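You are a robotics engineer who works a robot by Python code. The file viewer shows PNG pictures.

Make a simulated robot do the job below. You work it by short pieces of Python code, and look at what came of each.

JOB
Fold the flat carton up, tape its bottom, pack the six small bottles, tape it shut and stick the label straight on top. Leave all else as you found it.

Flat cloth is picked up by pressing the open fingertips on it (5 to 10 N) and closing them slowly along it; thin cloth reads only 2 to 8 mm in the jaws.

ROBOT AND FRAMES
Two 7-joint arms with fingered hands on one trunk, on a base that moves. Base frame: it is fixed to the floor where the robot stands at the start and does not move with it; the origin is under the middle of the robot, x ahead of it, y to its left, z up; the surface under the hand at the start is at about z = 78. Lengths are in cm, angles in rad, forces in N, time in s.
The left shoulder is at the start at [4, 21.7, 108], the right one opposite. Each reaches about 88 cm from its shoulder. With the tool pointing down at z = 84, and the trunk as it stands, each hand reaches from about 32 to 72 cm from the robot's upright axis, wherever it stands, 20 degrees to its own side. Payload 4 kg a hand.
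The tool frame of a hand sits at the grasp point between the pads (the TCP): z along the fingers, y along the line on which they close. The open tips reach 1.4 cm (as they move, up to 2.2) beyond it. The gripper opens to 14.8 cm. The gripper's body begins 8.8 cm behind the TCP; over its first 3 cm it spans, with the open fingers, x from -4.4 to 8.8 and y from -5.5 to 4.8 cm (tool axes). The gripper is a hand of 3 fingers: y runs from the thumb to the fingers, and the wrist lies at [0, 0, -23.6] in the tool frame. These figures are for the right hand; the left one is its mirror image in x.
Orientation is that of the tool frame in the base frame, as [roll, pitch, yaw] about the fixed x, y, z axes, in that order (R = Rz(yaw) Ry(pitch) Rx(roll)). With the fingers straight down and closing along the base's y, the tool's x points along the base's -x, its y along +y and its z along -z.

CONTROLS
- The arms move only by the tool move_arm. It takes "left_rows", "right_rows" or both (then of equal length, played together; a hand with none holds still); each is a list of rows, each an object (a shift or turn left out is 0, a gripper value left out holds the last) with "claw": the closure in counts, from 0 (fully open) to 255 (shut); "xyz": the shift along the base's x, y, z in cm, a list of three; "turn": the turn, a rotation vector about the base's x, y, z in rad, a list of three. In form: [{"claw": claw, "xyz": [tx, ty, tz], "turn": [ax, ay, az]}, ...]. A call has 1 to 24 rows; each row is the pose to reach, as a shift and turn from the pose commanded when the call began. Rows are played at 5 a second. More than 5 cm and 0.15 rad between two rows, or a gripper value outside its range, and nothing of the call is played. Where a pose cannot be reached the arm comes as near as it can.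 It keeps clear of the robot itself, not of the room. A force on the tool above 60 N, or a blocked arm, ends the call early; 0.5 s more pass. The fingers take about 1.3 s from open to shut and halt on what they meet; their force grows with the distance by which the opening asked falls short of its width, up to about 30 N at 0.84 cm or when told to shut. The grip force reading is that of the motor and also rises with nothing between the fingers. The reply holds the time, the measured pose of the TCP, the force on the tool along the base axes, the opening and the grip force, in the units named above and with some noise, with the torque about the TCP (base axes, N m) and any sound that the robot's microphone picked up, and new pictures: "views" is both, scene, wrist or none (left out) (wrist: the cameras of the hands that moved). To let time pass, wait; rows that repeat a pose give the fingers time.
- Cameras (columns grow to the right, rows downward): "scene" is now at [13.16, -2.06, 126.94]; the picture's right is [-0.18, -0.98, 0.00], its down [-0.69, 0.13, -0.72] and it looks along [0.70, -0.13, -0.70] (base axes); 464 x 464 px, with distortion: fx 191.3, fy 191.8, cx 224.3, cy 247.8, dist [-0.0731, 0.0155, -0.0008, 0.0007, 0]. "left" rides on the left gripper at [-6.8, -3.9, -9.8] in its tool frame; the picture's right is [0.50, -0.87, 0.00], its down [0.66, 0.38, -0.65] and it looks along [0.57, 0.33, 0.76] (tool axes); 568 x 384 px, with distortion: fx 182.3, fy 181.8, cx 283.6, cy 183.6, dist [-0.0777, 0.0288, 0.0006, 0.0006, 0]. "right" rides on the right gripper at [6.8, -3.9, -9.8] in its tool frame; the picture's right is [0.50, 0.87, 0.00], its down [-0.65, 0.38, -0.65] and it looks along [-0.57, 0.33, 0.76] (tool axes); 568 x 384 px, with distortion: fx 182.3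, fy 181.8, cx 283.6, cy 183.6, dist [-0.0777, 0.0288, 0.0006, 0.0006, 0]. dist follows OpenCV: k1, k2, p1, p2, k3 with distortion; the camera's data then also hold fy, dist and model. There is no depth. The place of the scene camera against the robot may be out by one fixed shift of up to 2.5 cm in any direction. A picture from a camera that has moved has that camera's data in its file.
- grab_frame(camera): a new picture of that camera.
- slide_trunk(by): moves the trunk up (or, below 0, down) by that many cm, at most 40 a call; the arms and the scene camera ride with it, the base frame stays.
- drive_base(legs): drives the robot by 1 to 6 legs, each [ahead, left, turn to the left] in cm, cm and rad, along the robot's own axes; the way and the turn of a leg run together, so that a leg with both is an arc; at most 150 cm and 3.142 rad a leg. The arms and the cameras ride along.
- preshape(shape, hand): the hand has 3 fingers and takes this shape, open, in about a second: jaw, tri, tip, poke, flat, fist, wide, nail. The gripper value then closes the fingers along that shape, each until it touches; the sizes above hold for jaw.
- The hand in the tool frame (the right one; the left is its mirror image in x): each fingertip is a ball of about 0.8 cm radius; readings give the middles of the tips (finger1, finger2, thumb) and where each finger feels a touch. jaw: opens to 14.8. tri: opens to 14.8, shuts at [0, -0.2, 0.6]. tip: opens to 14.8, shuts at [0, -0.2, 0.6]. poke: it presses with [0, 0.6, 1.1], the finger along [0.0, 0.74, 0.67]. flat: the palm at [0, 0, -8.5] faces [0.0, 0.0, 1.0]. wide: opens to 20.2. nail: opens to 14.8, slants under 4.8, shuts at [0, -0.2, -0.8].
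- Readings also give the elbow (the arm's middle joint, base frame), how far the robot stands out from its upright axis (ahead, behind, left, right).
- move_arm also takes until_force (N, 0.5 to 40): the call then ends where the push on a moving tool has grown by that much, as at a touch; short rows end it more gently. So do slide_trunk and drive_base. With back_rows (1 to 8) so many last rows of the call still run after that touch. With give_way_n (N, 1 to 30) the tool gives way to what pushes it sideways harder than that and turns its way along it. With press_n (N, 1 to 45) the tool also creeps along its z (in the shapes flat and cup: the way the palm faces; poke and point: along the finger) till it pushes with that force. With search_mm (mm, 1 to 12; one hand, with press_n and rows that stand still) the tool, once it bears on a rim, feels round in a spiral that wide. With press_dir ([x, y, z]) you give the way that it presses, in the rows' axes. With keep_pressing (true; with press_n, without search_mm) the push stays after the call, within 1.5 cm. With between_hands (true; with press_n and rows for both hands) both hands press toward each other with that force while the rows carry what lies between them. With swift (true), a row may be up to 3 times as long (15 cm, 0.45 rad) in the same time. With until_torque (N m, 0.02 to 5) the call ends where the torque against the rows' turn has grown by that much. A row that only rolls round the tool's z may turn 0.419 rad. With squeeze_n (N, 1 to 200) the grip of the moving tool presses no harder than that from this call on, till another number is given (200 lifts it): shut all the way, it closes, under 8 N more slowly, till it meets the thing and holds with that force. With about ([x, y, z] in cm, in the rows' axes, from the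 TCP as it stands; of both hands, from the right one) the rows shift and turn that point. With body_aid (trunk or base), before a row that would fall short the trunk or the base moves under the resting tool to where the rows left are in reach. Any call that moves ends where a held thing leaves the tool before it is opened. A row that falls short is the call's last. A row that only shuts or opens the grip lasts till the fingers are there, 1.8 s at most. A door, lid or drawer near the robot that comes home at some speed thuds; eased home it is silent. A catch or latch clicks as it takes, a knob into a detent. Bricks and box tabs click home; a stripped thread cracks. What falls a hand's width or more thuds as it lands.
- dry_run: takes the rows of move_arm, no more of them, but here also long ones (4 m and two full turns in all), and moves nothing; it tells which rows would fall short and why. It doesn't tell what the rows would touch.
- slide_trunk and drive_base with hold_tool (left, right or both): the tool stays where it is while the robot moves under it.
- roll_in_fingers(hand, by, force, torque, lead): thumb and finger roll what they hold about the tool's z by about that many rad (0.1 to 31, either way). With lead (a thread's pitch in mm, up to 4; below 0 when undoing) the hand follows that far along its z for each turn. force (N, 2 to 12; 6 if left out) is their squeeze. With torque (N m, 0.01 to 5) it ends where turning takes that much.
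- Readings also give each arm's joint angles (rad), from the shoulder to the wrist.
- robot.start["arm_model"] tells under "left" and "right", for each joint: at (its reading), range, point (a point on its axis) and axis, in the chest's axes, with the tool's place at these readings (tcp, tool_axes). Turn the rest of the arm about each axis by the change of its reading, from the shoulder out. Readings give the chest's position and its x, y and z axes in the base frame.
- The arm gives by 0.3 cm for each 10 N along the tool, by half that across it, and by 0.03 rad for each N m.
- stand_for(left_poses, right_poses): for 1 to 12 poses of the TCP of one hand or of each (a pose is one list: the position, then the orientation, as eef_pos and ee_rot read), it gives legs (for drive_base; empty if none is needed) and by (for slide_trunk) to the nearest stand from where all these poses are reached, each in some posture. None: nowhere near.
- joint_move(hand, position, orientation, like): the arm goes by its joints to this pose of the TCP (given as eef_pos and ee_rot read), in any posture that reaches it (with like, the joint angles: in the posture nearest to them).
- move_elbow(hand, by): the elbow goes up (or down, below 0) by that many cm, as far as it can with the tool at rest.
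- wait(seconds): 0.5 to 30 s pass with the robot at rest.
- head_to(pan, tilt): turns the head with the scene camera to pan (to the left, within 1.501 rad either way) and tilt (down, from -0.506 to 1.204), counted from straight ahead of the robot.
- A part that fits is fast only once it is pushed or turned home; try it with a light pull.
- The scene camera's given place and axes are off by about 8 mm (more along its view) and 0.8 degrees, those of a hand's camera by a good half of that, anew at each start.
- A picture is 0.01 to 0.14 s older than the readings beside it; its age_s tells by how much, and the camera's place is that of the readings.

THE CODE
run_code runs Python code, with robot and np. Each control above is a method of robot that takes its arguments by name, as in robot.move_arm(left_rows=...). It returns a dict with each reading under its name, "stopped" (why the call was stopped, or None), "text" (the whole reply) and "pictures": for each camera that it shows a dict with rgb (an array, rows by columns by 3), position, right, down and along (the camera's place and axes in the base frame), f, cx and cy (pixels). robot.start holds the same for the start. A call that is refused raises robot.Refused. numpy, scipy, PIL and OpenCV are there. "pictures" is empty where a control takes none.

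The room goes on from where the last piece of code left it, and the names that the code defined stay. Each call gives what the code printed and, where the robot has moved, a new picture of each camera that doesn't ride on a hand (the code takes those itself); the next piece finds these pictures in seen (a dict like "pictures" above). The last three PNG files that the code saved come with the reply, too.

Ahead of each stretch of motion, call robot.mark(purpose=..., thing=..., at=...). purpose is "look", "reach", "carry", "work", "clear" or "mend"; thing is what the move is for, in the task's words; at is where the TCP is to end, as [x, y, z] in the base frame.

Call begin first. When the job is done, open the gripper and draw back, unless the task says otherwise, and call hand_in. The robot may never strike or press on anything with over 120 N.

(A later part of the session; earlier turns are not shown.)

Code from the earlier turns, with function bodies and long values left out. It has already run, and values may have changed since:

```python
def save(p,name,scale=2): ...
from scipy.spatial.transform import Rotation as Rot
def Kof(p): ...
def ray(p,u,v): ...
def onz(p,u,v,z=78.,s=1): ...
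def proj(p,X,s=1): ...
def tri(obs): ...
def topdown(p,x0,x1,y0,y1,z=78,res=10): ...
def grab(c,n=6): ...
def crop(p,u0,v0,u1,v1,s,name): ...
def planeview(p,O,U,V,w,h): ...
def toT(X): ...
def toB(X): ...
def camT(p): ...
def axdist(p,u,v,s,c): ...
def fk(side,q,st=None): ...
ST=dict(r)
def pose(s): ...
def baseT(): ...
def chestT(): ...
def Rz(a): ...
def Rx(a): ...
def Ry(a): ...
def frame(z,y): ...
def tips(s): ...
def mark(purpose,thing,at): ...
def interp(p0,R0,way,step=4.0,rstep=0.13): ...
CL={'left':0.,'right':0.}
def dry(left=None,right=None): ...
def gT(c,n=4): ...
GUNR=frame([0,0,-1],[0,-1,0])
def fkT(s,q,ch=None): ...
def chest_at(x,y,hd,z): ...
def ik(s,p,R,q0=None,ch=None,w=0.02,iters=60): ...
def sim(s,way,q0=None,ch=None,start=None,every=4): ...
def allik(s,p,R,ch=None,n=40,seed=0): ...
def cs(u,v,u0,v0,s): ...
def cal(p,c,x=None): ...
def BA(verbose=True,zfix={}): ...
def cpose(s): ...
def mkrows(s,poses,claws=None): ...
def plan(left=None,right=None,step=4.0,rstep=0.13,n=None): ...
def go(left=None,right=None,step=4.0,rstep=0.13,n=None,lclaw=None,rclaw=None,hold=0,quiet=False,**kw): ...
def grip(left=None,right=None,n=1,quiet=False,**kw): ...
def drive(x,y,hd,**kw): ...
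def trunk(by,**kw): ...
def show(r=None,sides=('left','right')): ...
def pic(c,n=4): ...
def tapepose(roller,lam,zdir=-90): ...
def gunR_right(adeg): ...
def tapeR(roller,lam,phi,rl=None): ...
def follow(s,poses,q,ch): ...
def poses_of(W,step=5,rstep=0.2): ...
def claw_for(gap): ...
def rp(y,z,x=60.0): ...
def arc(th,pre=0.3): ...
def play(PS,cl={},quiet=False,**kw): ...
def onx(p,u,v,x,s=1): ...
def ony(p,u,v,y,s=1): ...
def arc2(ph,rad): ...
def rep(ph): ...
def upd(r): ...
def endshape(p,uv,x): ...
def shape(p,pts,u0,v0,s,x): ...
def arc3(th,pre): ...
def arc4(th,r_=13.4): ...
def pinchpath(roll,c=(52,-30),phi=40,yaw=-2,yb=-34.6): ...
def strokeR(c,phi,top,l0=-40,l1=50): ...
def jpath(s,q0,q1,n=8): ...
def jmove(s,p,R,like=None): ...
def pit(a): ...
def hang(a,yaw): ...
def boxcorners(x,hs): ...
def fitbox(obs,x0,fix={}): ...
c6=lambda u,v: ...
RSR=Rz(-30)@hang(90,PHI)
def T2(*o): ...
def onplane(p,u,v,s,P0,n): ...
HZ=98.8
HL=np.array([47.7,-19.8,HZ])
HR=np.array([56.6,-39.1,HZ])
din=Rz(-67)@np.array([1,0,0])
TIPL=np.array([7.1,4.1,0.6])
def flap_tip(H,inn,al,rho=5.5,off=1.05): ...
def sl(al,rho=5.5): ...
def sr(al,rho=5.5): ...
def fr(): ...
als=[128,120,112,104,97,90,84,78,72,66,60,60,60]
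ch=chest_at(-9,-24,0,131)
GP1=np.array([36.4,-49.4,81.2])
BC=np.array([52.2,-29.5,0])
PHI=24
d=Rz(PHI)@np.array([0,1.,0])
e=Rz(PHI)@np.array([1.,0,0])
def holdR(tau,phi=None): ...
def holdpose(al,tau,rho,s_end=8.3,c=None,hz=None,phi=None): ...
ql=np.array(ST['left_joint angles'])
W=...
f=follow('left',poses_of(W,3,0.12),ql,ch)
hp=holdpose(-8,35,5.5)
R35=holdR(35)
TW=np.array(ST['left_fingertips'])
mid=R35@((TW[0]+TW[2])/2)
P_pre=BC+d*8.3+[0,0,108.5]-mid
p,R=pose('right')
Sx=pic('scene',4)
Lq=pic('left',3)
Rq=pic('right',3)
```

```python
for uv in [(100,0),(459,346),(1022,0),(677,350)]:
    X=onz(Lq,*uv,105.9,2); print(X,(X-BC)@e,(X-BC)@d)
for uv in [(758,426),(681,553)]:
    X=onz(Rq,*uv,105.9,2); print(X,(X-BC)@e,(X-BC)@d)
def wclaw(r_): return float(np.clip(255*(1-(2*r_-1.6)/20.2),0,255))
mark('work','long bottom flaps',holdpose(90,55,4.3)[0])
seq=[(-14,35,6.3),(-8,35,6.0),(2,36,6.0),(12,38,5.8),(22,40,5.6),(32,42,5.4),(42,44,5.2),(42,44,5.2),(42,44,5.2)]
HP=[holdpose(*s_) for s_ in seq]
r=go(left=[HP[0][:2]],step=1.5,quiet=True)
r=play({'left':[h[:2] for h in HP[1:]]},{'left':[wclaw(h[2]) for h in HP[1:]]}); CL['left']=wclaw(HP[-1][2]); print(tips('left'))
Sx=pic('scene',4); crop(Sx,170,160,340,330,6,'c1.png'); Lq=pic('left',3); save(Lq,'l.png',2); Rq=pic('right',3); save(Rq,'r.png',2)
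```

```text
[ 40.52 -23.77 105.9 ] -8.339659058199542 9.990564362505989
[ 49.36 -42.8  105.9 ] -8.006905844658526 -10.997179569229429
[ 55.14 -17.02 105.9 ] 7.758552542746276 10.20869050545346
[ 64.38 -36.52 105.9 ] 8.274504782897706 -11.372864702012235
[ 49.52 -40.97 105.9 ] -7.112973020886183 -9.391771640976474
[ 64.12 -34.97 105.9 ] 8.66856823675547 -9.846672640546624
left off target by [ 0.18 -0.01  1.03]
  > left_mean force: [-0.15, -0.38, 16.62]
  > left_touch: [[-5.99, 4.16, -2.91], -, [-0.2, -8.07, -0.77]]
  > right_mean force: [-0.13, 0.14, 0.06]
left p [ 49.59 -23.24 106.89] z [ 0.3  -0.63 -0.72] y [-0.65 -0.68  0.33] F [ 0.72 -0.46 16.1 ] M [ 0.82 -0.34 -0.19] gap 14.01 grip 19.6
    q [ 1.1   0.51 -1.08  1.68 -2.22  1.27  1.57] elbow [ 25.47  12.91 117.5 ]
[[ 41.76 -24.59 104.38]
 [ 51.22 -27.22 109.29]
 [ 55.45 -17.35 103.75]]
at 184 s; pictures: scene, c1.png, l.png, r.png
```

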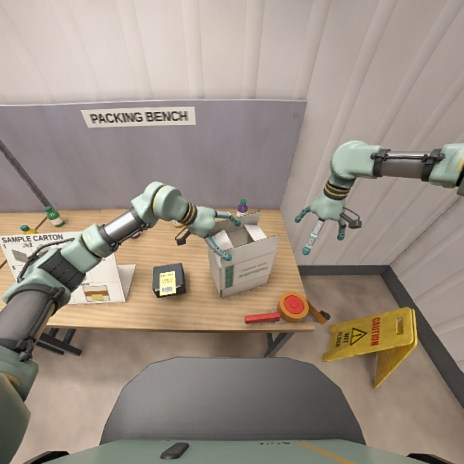

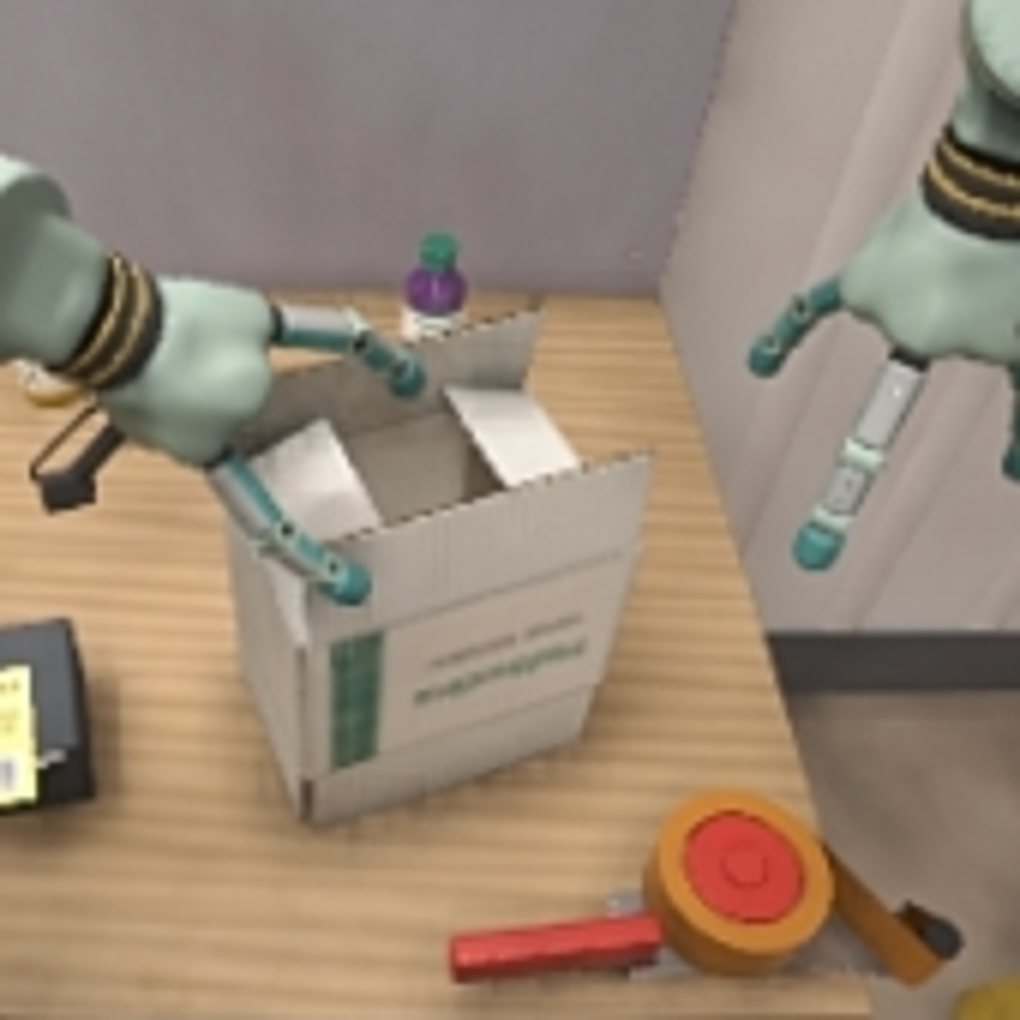

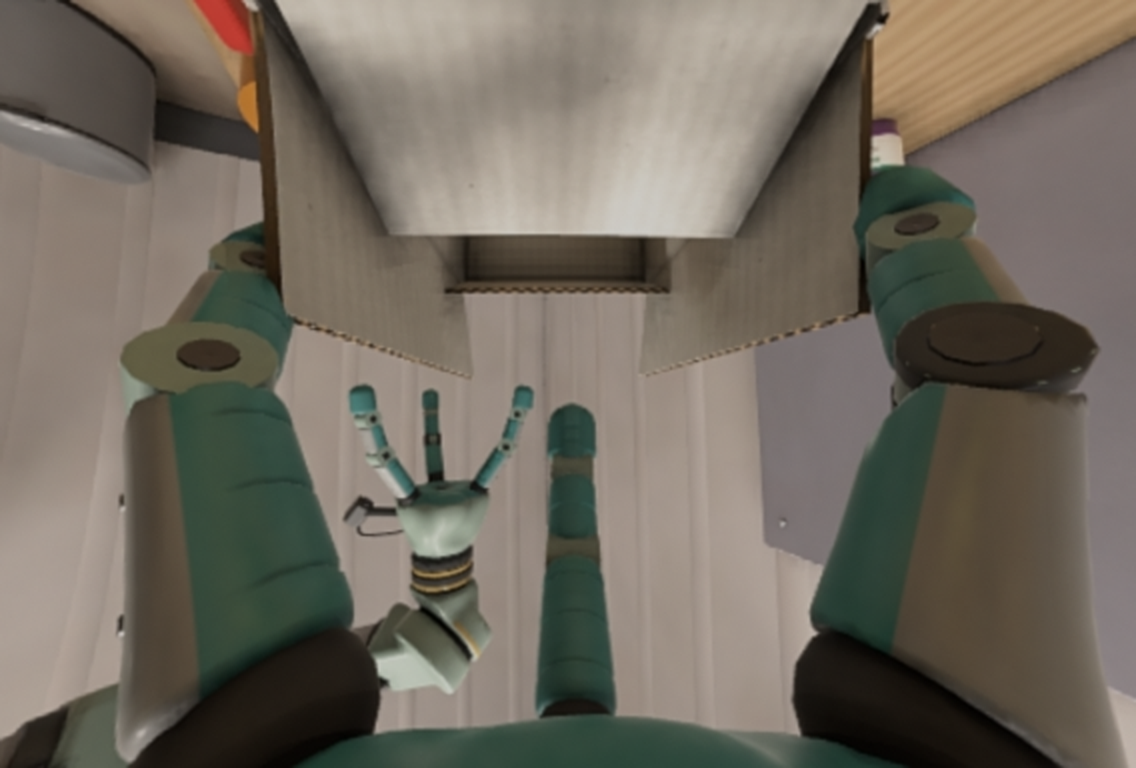

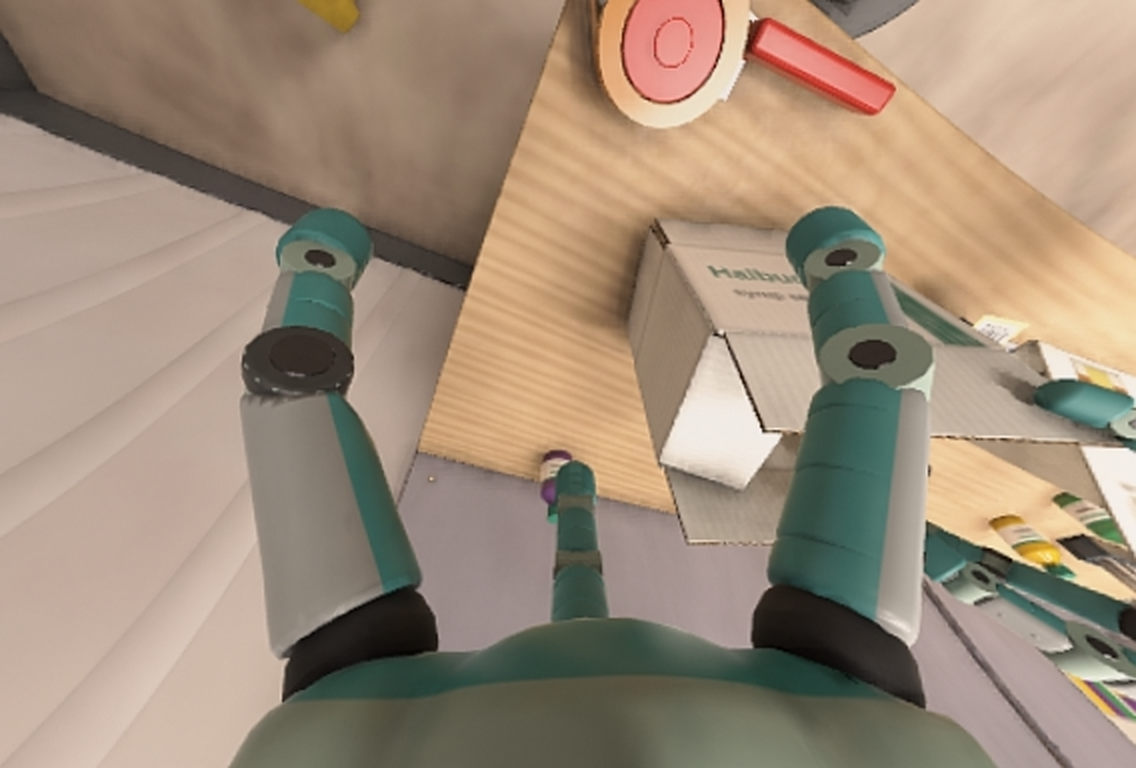

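```python
mark('mend','short bottom flaps',sl(70)[0])
HP=[holdpose(*s_) for s_ in [(22,42,6.0),(0,38,6.3),(-14,35,6.6)]]
r=play({'left':[h[:2] for h in HP]},{'left':[50,10,0]},quiet=True); CL['left']=0
RL0=holdR(0); RSR2=Rot.from_rotvec(np.radians(-12)*np.array([-0.39,0.92,0])).as_matrix()@RSR; print(RSR2[:,2])
RG=6.6; TL_=np.array([0.866*RG,0.5*RG,0.6]); TR_=np.array([-0.866*RG,0.5*RG,0.6])
def sl(al,rho=5.5): return (flap_tip(HL,din,al,rho)-RL0@TL_,RL0)
def sr(al,rho=5.5): return (flap_tip(HR,-din,al,rho)-RSR2@TR_,RSR2)
pl=cpose('left')[0]
r=go(left=[(pl+[0,0,4],holdR(30)),(sl(55)[0]+[-0.7,1.5,7],holdR(8))],right=[(sr(55)[0]+[0,-2,7],RSR2)],lclaw=wclaw(RG),rclaw=claw_for(2*RG-1.6),hold=1)
print(tips('left'),tips('right'))
Sx=pic('scene',4); crop(Sx,170,160,340,330,6,'c1.png'); Lq=pic('left',3); save(Lq,'l.png',2); Rq=pic('right',3); save(Rq,'r.png',2)
```

```text
[ 0.19  0.08 -0.98]
left p [ 45.83 -15.91 110.5 ] z [ 0.06 -0.13 -0.99] y [-0.59 -0.8   0.07] F [-0.17  0.14 -0.1 ] M [ 0.01 -0.01  0.  ] gap 11.26 grip 0.2
    q [ 1.54  0.46 -1.44  1.6  -2.19  1.87  1.48] elbow [ 28.96  11.13 131.  ]
right p [ 57.78 -43.51 110.52] z [ 0.19  0.09 -0.98] y [-0.98  0.1  -0.19] F [-0.28  0.57  0.2 ] M [-0.02  0.01 -0.02] gap 11.25 grip 0.2
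    q [ 1.68  0.49 -1.71  1.16  2.1  -1.57 -1.92] elbow [ 28.58 -60.1  134.75]
[[ 39.44 -15.31 109.38]
 [ 48.47 -21.79 110.96]
 [ 49.75 -10.68 109.37]] [[ 54.27 -48.76 108.72]
 [ 55.09 -37.47 109.93]
 [ 64.44 -44.1  111.14]]
at 188 s; pictures: scene, c1.png, l.png, r.png
```

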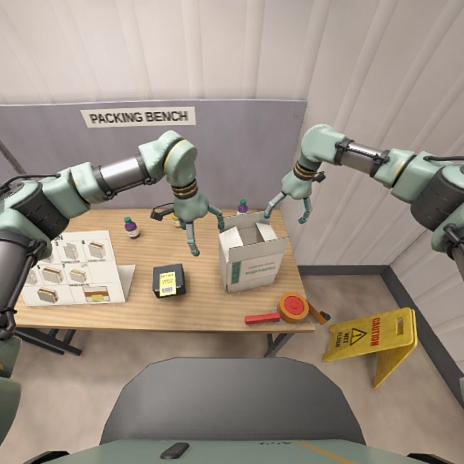

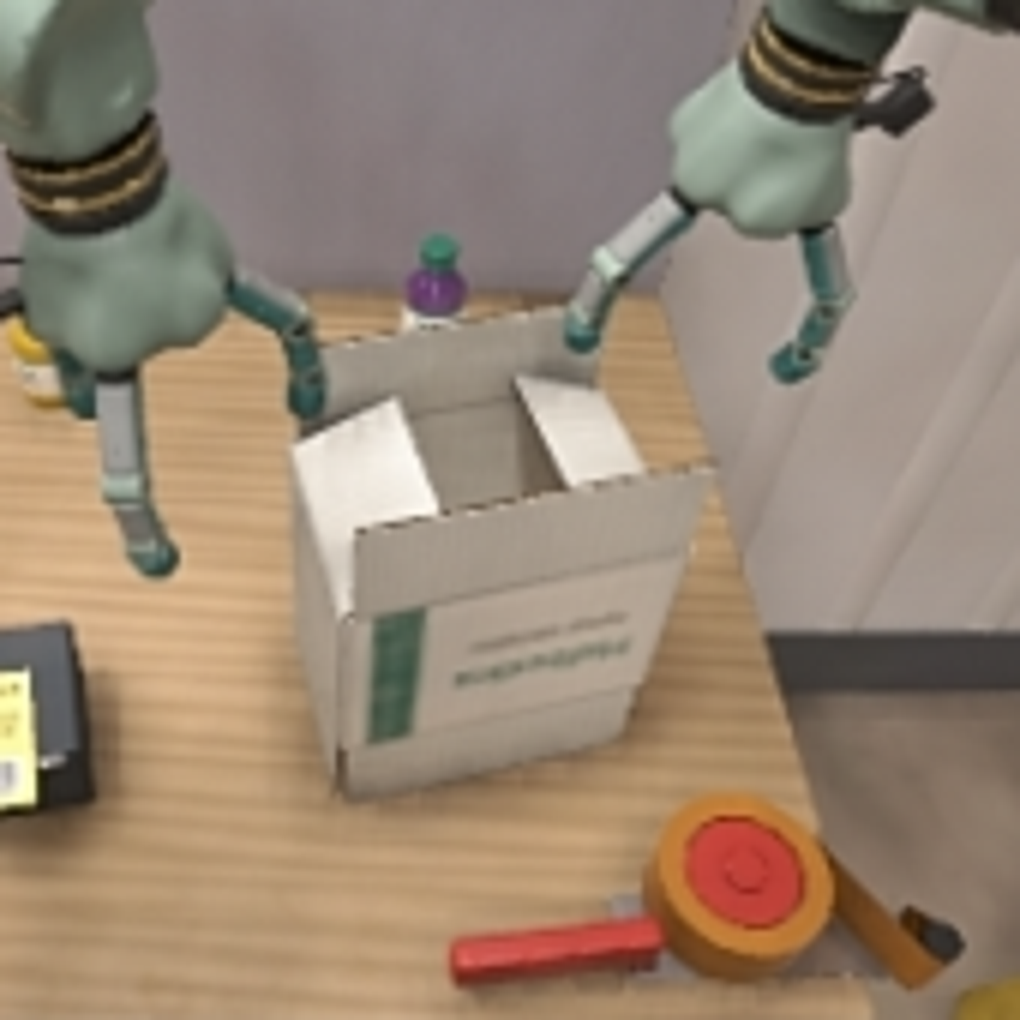

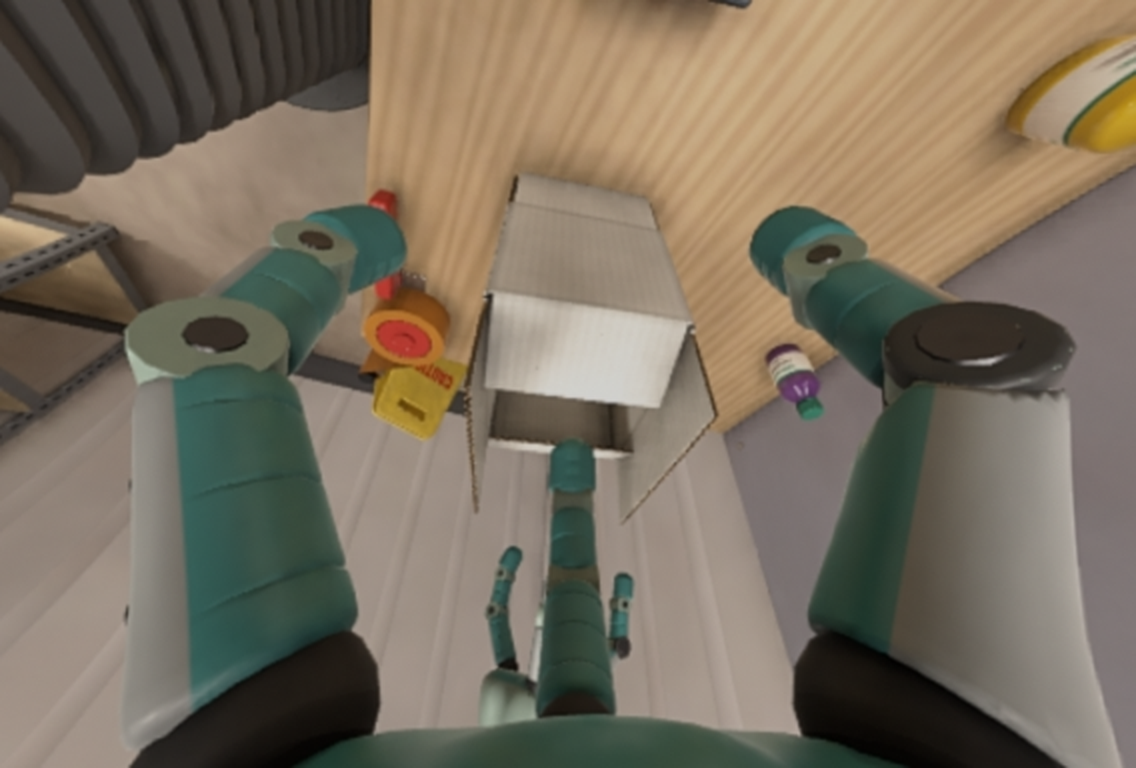

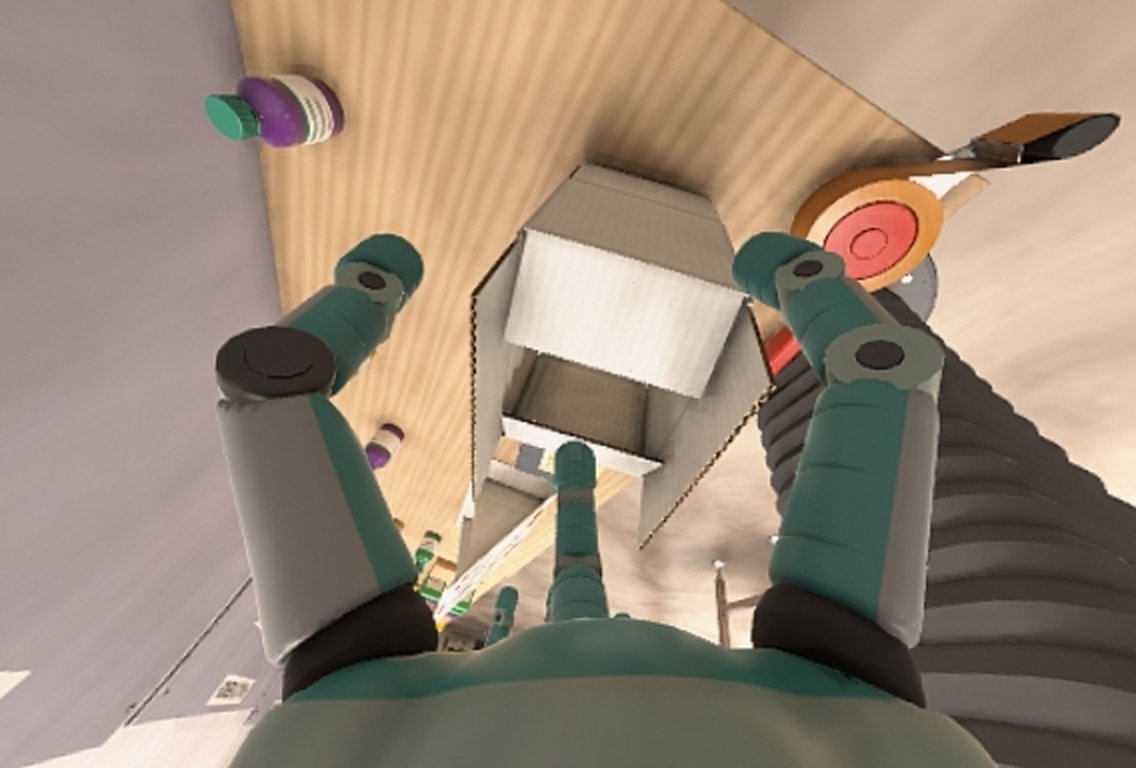

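```python
def boxfrom(pts):
    ln,lf,rn,rf=pts; c=(ln+lf+rn+rf)/4; a=(ln+lf-rn-rf)/2; b=(lf+rf-ln-rn)/2
    ya=np.degrees(np.arctan2(a[1],a[0]))-90; yb_=np.degrees(np.arctan2(b[1],b[0]))
    print('centre',c,'len %.2f wid %.2f yaw %.1f short-wall yaw %.1f'%(np.linalg.norm(a[:2]),np.linalg.norm(b[:2]),ya,yb_)); return c,ya,yb_
pts=[onz(Lq,492,292,HZ+.15,2),onz(Lq,689,322,HZ+.15,2),onz(Rq,745,296,HZ+.15,2),onz(Rq,525,229,HZ+.15,2)]; print(np.array(pts))
c,PHI,yb_=boxfrom(pts); BC=np.array([c[0],c[1],0]); d=Rz(PHI)@np.array([0,1.,0]); e=Rz(PHI)@np.array([1.,0,0])
HL=BC+d*10.45+[0,0,HZ]; HR=BC-d*10.45+[0,0,HZ]; din=-d
RL0=holdR(0); RSR2=Rz(PHI-25)@RSR2
way_r=[sr(a) for a in (65,80,100,120,140,160)]
r=dry(left=[sl(a) for a in (65,80,100,120,140,160)],right=way_r)
if 'fall short' not in r['text']:
    r=go(left=[(sl(62)[0]+[0,0,2],RL0),sl(68)],right=[(sr(62)[0]+[0,0,2],RSR2),sr(68)],step=2.5,quiet=True)
    mark('work','short bottom flaps',sl(160)[0])
    for als in ([80,92,104,116,128,140,140,140],[146,152,152,152],[157,162,162,162]):
        r=play({'left':[sl(a) for a in als],'right':[sr(a) for a in als]},quiet=True); al=als[-1]
        Fl,Fr=fr(); print(al,Fl,Fr,ST.get('left_touch'),ST.get('right_touch'))
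        if r['stopped'] or max(np.linalg.norm(Fl),np.linalg.norm(Fr))>6: break
    Sx=pic('scene',4); crop(Sx,170,160,340,330,6,'c1.png'); Lq=pic('left',3); save(Lq,'l.png',2); Rq=pic('right',3); save(Rq,'r.png',2)
```

```text
[[ 43.81 -23.43  98.95]
 [ 57.47 -20.13  98.95]
 [ 49.43 -44.79  98.95]
 [ 63.24 -41.75  98.95]]
centre [ 53.49 -32.53  98.95] len 22.23 wid 14.10 yaw 14.8 short-wall yaw 13.0
every row is in reach
left fingertips at the last pose, as now bent (base frame): [[46.2, -7.4, 94.1], [55.7, -13.5, 94.1], [56.3, -2.2, 94.0]]
right fingertips at the last pose, as now bent (base frame): [[62.3, -38.4, 92.9], [62.8, -27.1, 94.0], [72.3, -33.3, 95.3]]
140 [ 0.22 -0.59  2.39] [-0.27  0.66  2.73] [None, [5.54, 3.2, 0.97], None] [None, [-5.39, 3.3, 1.04], None]
152 [ 0.18 -1.74  1.79] [-1.31  1.67  1.08] [None, [5.29, 3.07, 0.92], None] [None, [-5.24, 3.18, 0.88], None]
162 [ 1.04 -1.91  2.08] [-1.39  2.24  1.52] [None, [5.18, 2.97, 0.85], None] [None, [-5.14, 3.0, 0.87], None]
at 195 s; pictures: scene, c1.png, l.png, r.png
```

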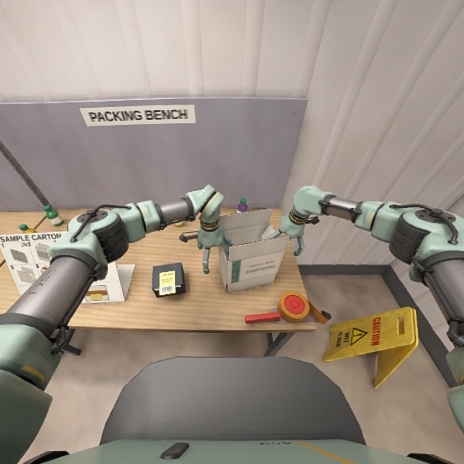

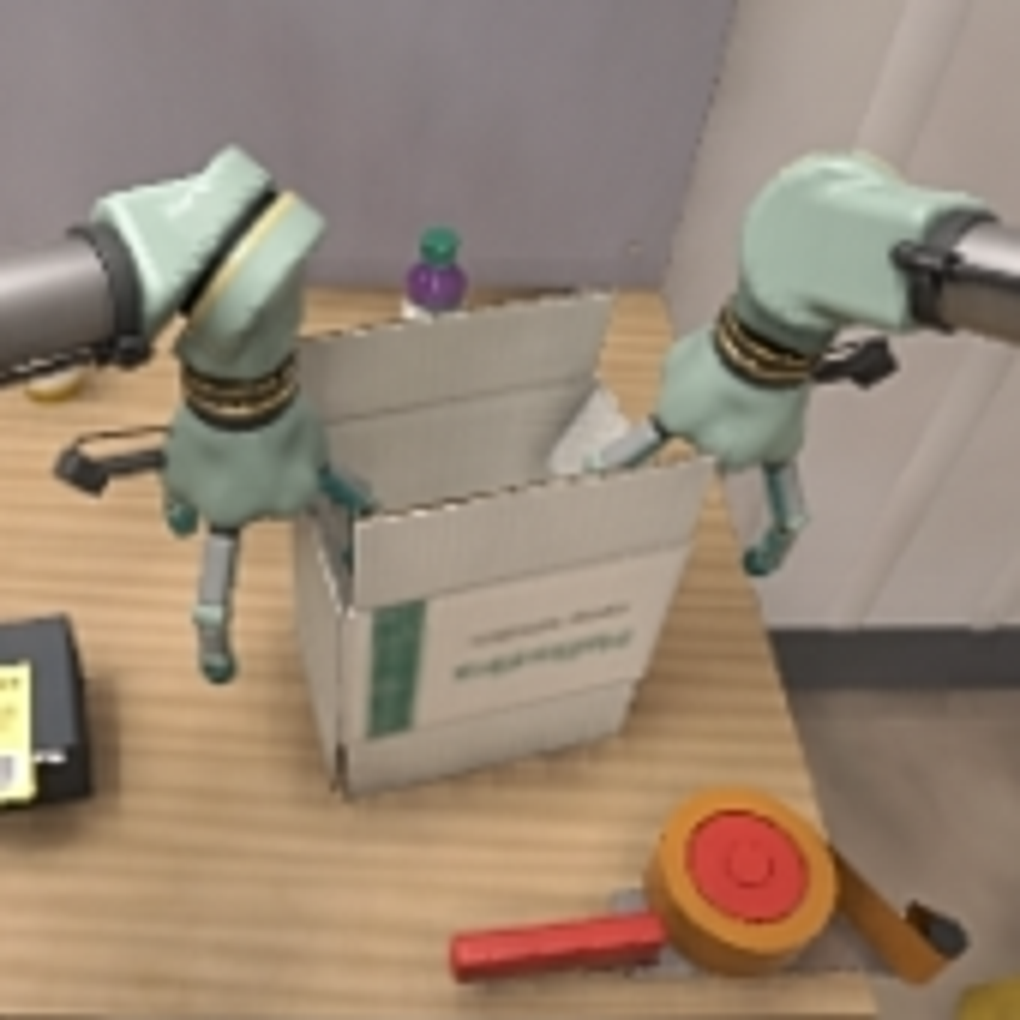

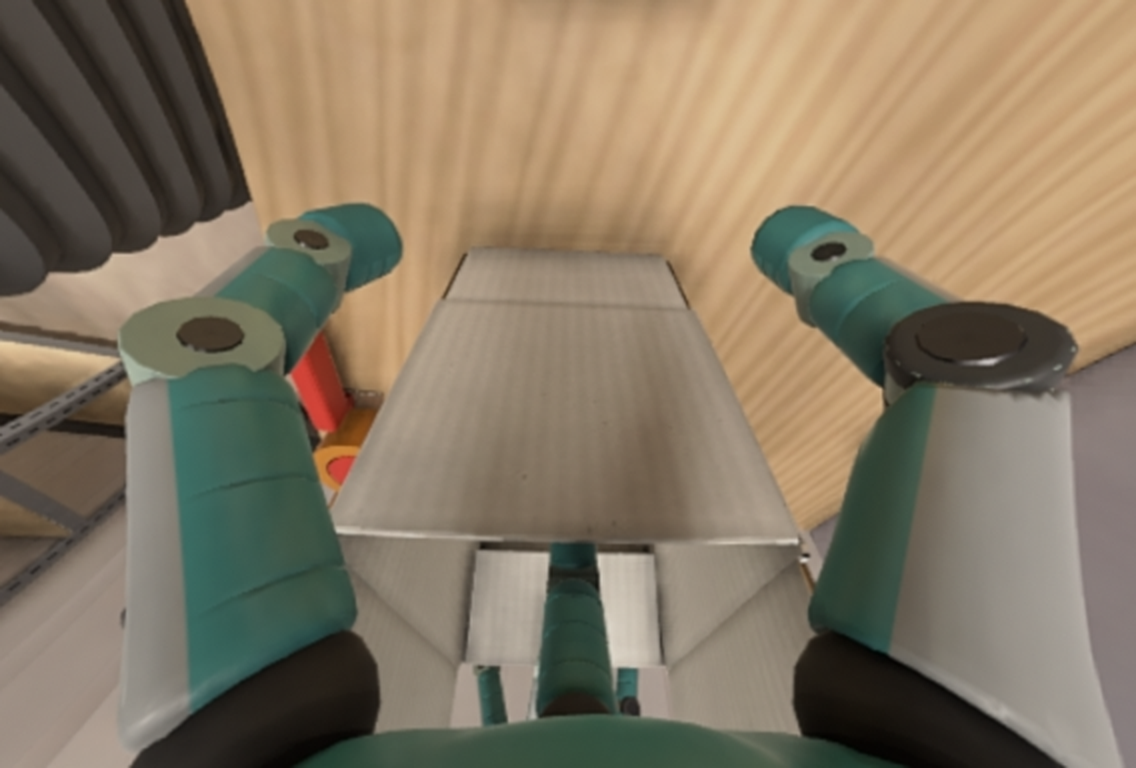

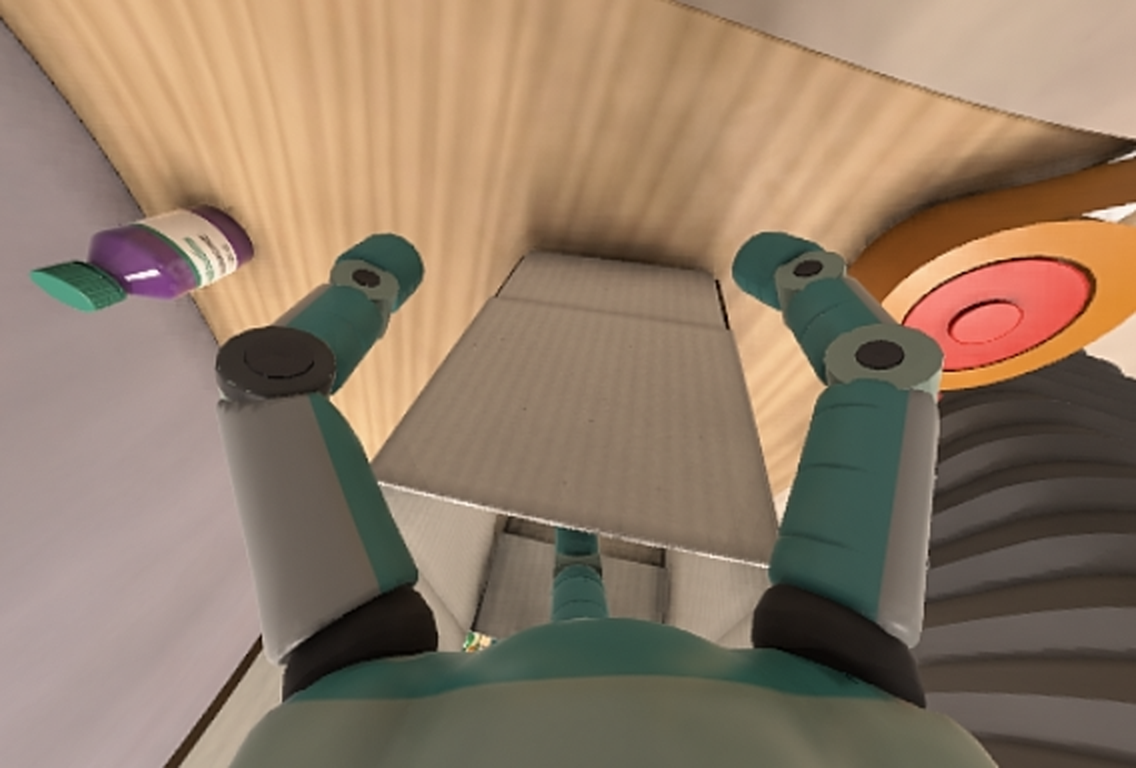

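```python
als=[166,166,166,158,148,138,128,120,112,105,98,92,86,80,72,72,72]
r=play({'left':[sl(a) for a in als],'right':[sr(a) for a in als]})
Sx=pic('scene',4); crop(Sx,170,160,340,330,6,'c1.png'); Lq=pic('left',3); save(Lq,'l.png',2); Rq=pic('right',3); save(Rq,'r.png',2)
```

```text
> left_mean force: [-0.22, -0.1, -0.05]
  > right_mean force: [0.04, -0.04, 0.26]
left p [ 50.23 -20.72 102.11] z [ 0. -0. -1.] y [-0.71 -0.71 -0.  ] F [ 0.61 -0.03  0.3 ] M [-0.   -0.06 -0.01] gap 11.44 grip 0.1
    q [ 1.5   0.17 -1.6   1.14 -2.19  1.8   1.2 ] elbow [ 31.82   0.52 128.42]
right p [ 56.51 -44.31 102.09] z [ 0.2   0.05 -0.98] y [-0.95  0.26 -0.18] F [ 0.17 -0.14 -0.3 ] M [ 0.05 -0.01  0.  ] gap 11.6 grip 0.1
    q [ 1.59  0.51 -1.8   1.24  1.95 -1.4  -1.73] elbow [ 28.78 -61.19 131.05]
at 199 s; pictures: scene, c1.png, l.png, r.png
```

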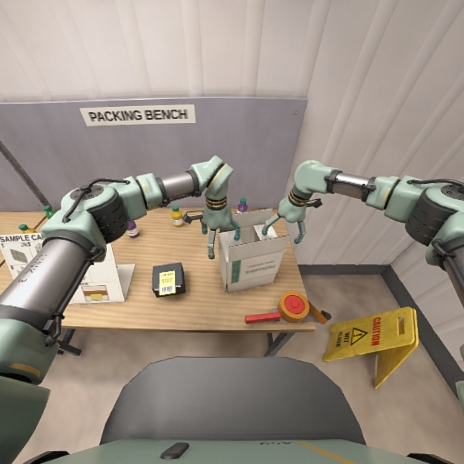

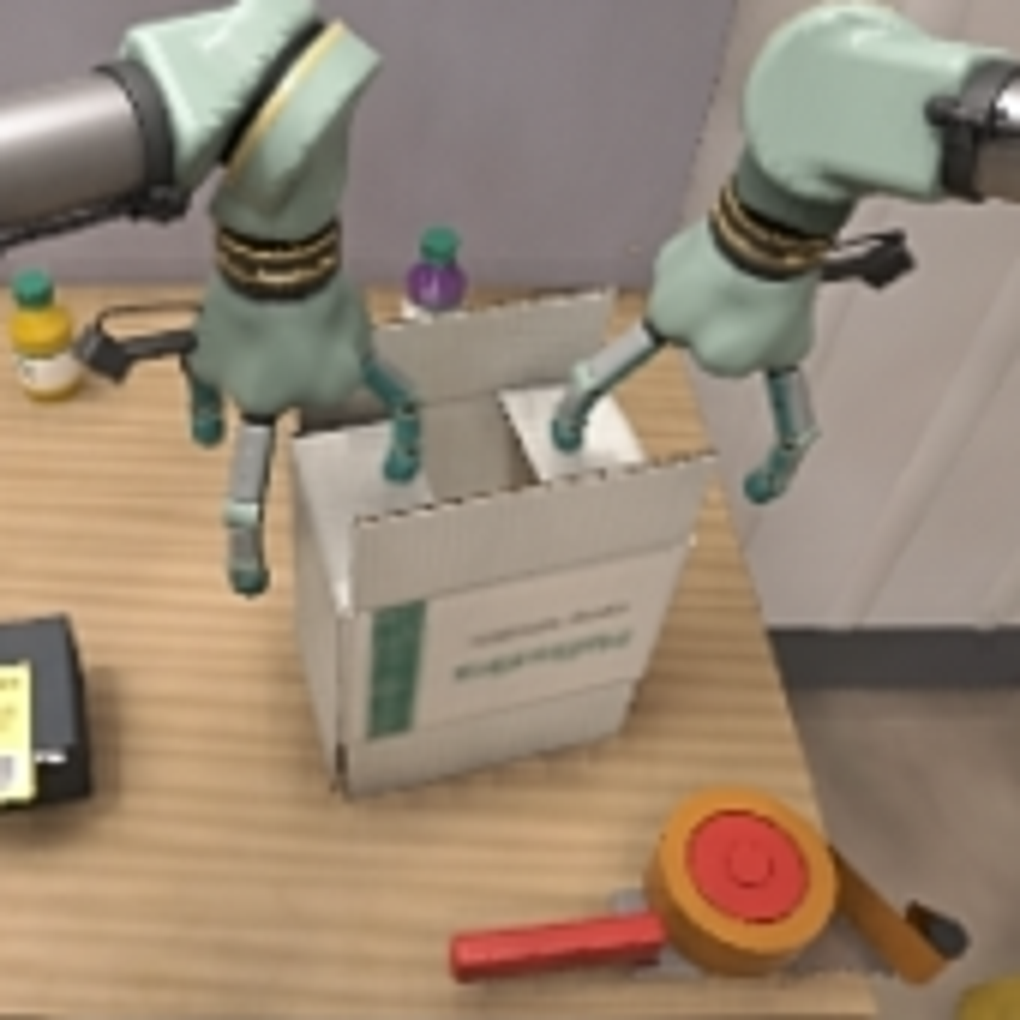

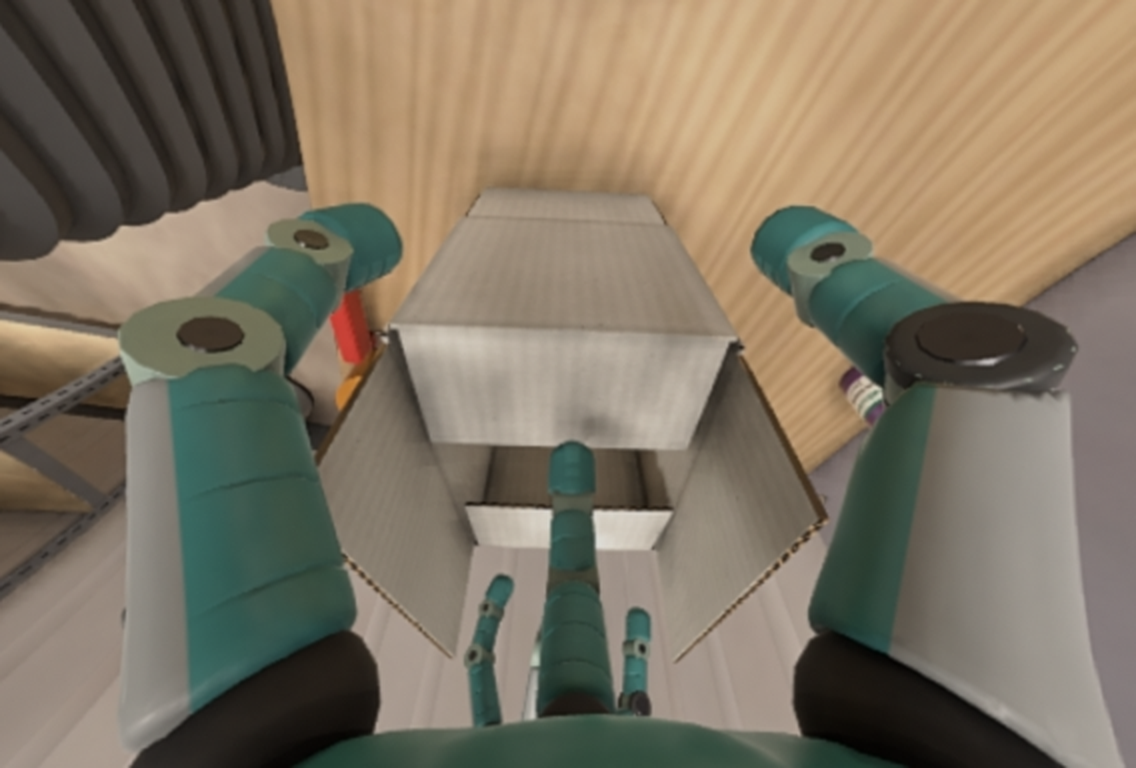

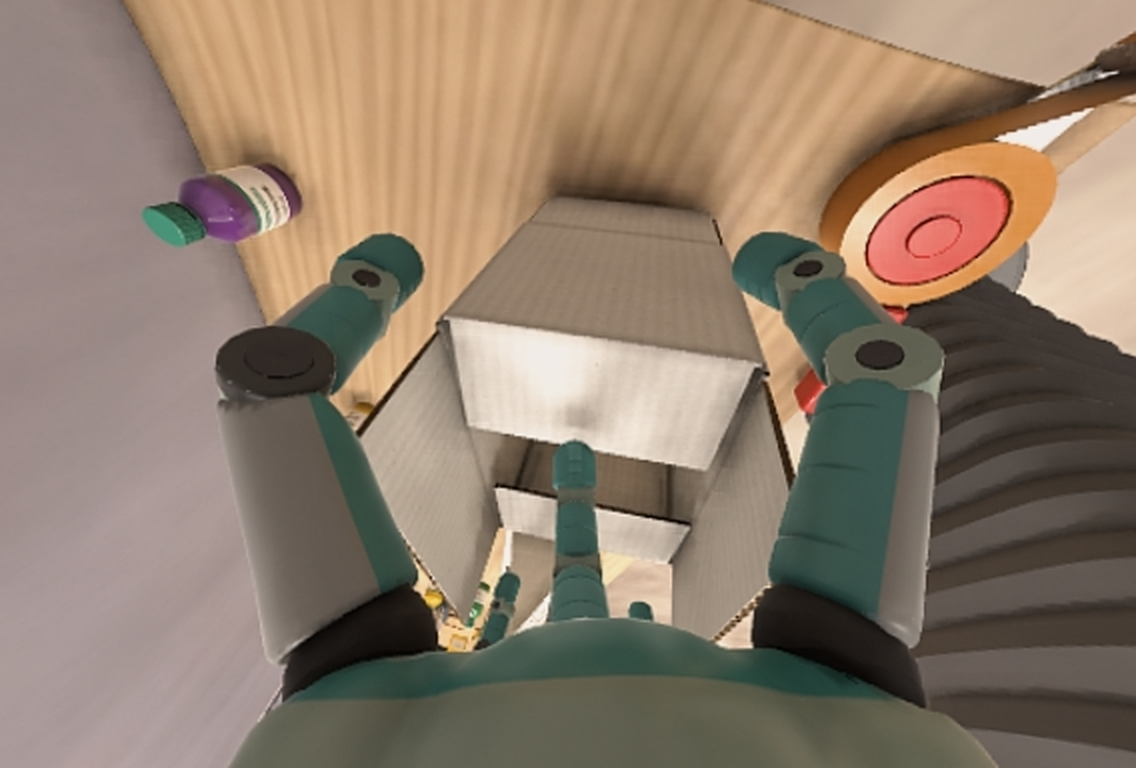

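```python
T2((Lq,431,440,2),(Rq,689,524,2));T2((Lq,686,450,2),(Rq,497,486,2));T2((Lq,467,506,2),(Rq,706,471,2));T2((Lq,671,510,2),(Rq,470,427,2))
pts=[T2((Lq,392,326,2),(Rq,672,563,2)),T2((Lq,733,340,2),(Rq,502,527,2)),T2((Rq,760,366,2),(Lq,475,546,2)),T2((Rq,448,318,2),(Lq,653,549,2))]
c,ya,yb_=boxfrom(pts)
```

```text
[ 45.47 -31.15  98.88] [0.05 0.05]
[ 59.11 -27.92  99.02] [0.24 0.24]
[ 47.93 -37.62  99.26] [0.1 0.1]
[ 61.42 -34.28  99.2 ] [0.14 0.14]
[ 43.43 -24.    98.52] [0.07 0.07]
[ 57.79 -20.61  98.66] [0.1 0.1]
[ 49.22 -44.9   98.94] [0.02 0.02]
[ 63.37 -41.54  98.78] [0.26 0.26]
centre [ 53.45 -32.76  98.72] len 21.68 wid 14.65 yaw 15.2 short-wall yaw 13.3
at 199 s; pictures: none, as the robot has not moved
```

```python
PHI=14.7; BC=np.array([53.45,-32.75,0]); HZ=98.75; d=Rz(PHI)@np.array([0,1.,0]); e=Rz(PHI)@np.array([1.,0,0])
R35=holdR(35); mid=R35@((TW[0]+TW[2])/2); P_pre=BC+d*8.3+[0,0,108.5]-mid
mark('reach','long bottom flaps',P_pre)
pl=cpose('left')[0]; pr,Rr=cpose('right')
r=go(left=[(pl+[-0.3,1,7.5],holdR(8))],right=[(pr+[0.3,-2,7],Rr)],step=3,quiet=True)
r=go(left=[(P_pre,R35)],right=[(np.array([47,-55,107]),Rz(-90)@RSR)],lclaw=0,rclaw=0,step=3,hold=1,quiet=True)
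mark('work','long bottom flaps',holdpose(90,55,4.3)[0])
seq=[(-14,35,6.3),(-8,35,6.0),(2,36,6.0),(12,38,5.9),(22,40,5.8),(32,42,5.6),(32,42,5.6),(32,42,5.6)]
HP=[holdpose(*s_) for s_ in seq]
r=go(left=[HP[0][:2]],step=1.5,quiet=True)
r=play({'left':[h[:2] for h in HP[1:]]},{'left':[wclaw(h[2]) for h in HP[1:]]}); CL['left']=wclaw(HP[-1][2]); print(tips('left'))
Sx=pic('scene',4); crop(Sx,170,160,340,330,6,'c1.png'); Lq=pic('left',3); save(Lq,'l.png',2); Rq=pic('right',3); save(Rq,'r.png',2)
```

```text
> left_mean force: [-0.21, 0.94, 3.21]
  > left_touch: [[-5.08, 2.94, 1.15], -, [-0.21, -6.42, 1.24]]
  > right_mean force: [0.08, 0.16, 0.25]
left p [ 51.79 -26.34 106.7 ] z [ 0.17 -0.65 -0.74] y [-0.74 -0.58  0.34] F [0.5 0.4 0.4] M [ 0.03 -0.09  0.07] gap 10.45 grip 17.6
    q [ 1.2   0.39 -1.12  1.43 -2.04  1.32  1.28] elbow [ 28.03   8.76 119.63]
[[ 46.01 -26.35 104.09]
 [ 52.79 -30.17 108.66]
 [ 57.03 -23.02 103.79]]
at 207 s; pictures: scene, c1.png, l.png, r.png
```

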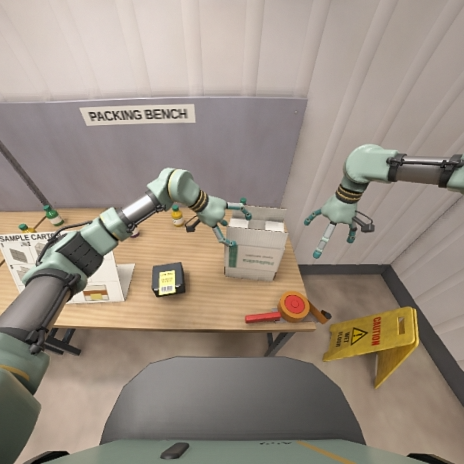

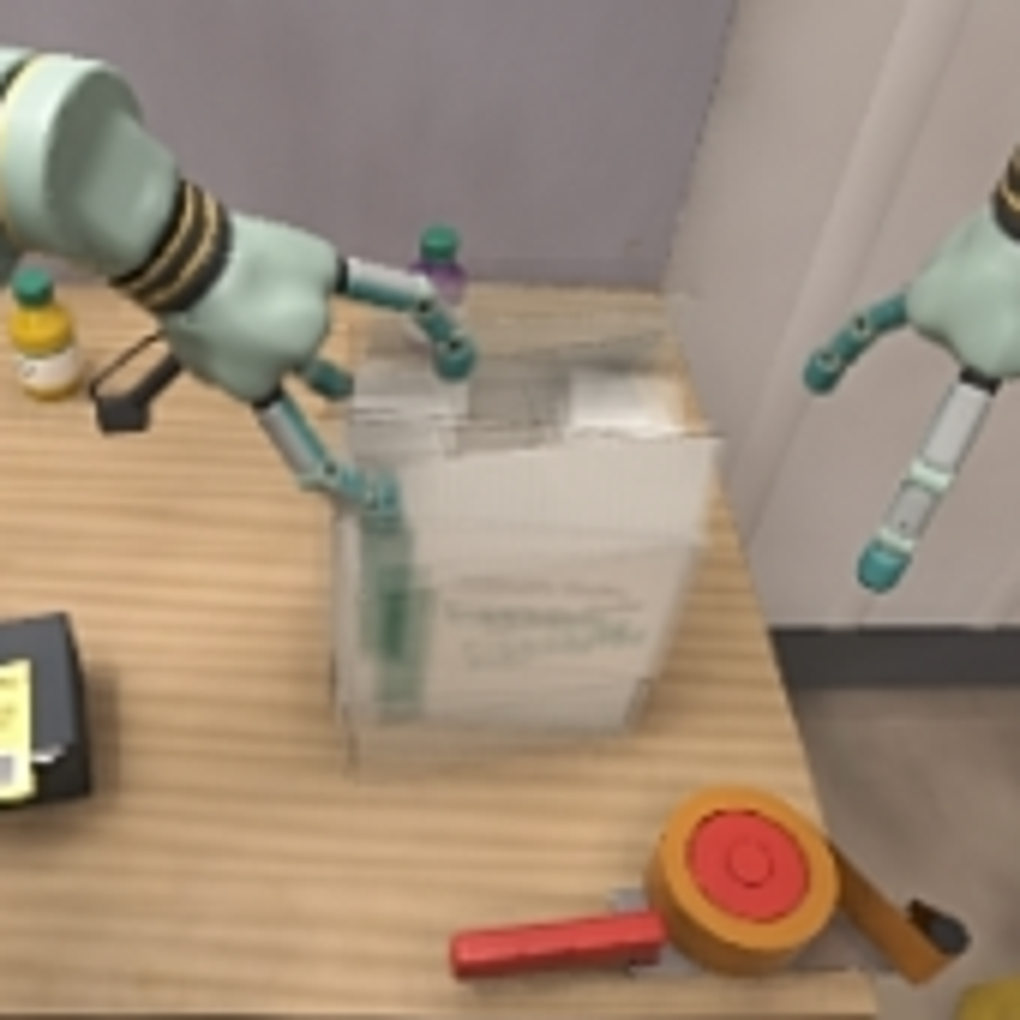

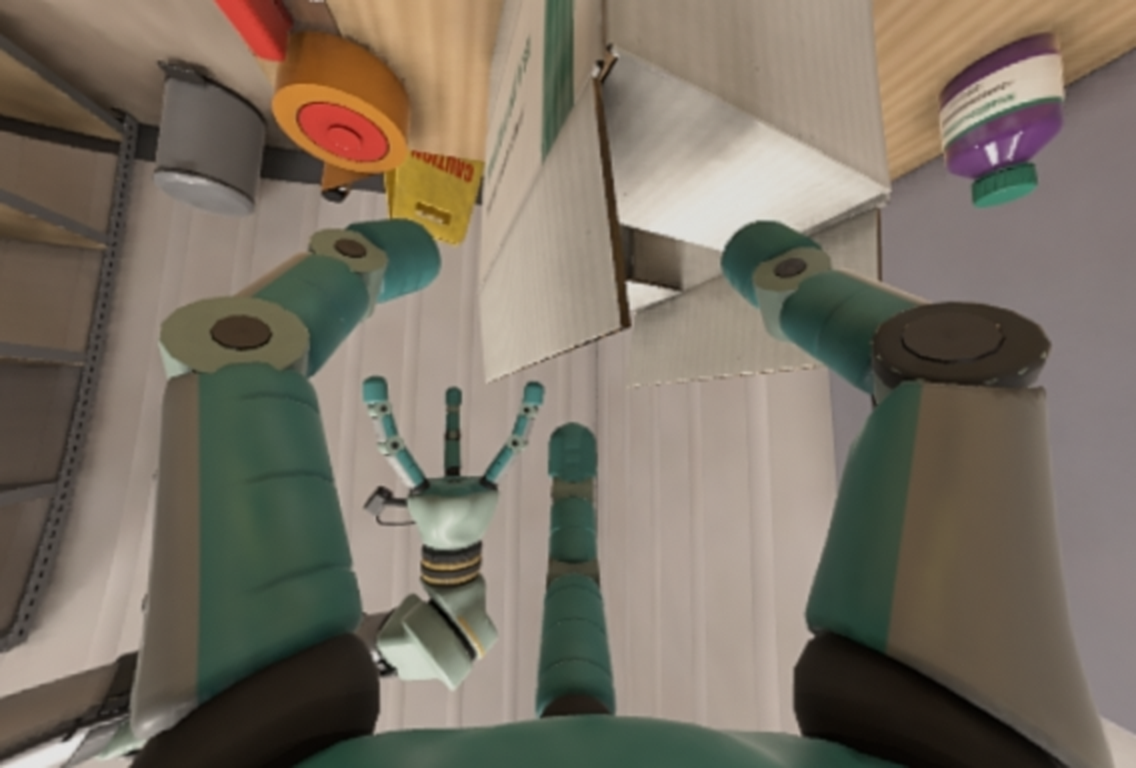

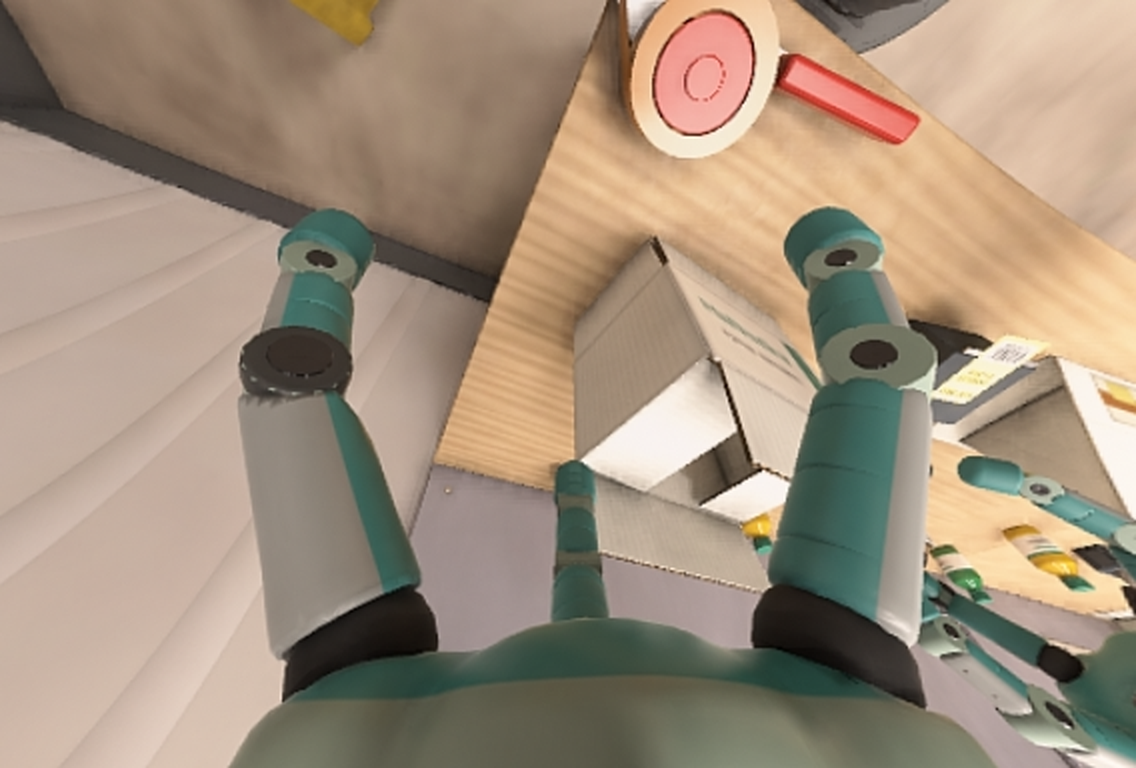

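```python
Sx=pic('scene',4); crop(Sx,190,180,320,310,8,'c1.png'); Lq=pic('left',4); crop(Lq,230,0,470,210,5,'l.png'); Rq=pic('right',4); crop(Rq,270,100,430,310,6,'r.png')
```

```text
at 207 s; pictures: c1.png, l.png, r.png
```

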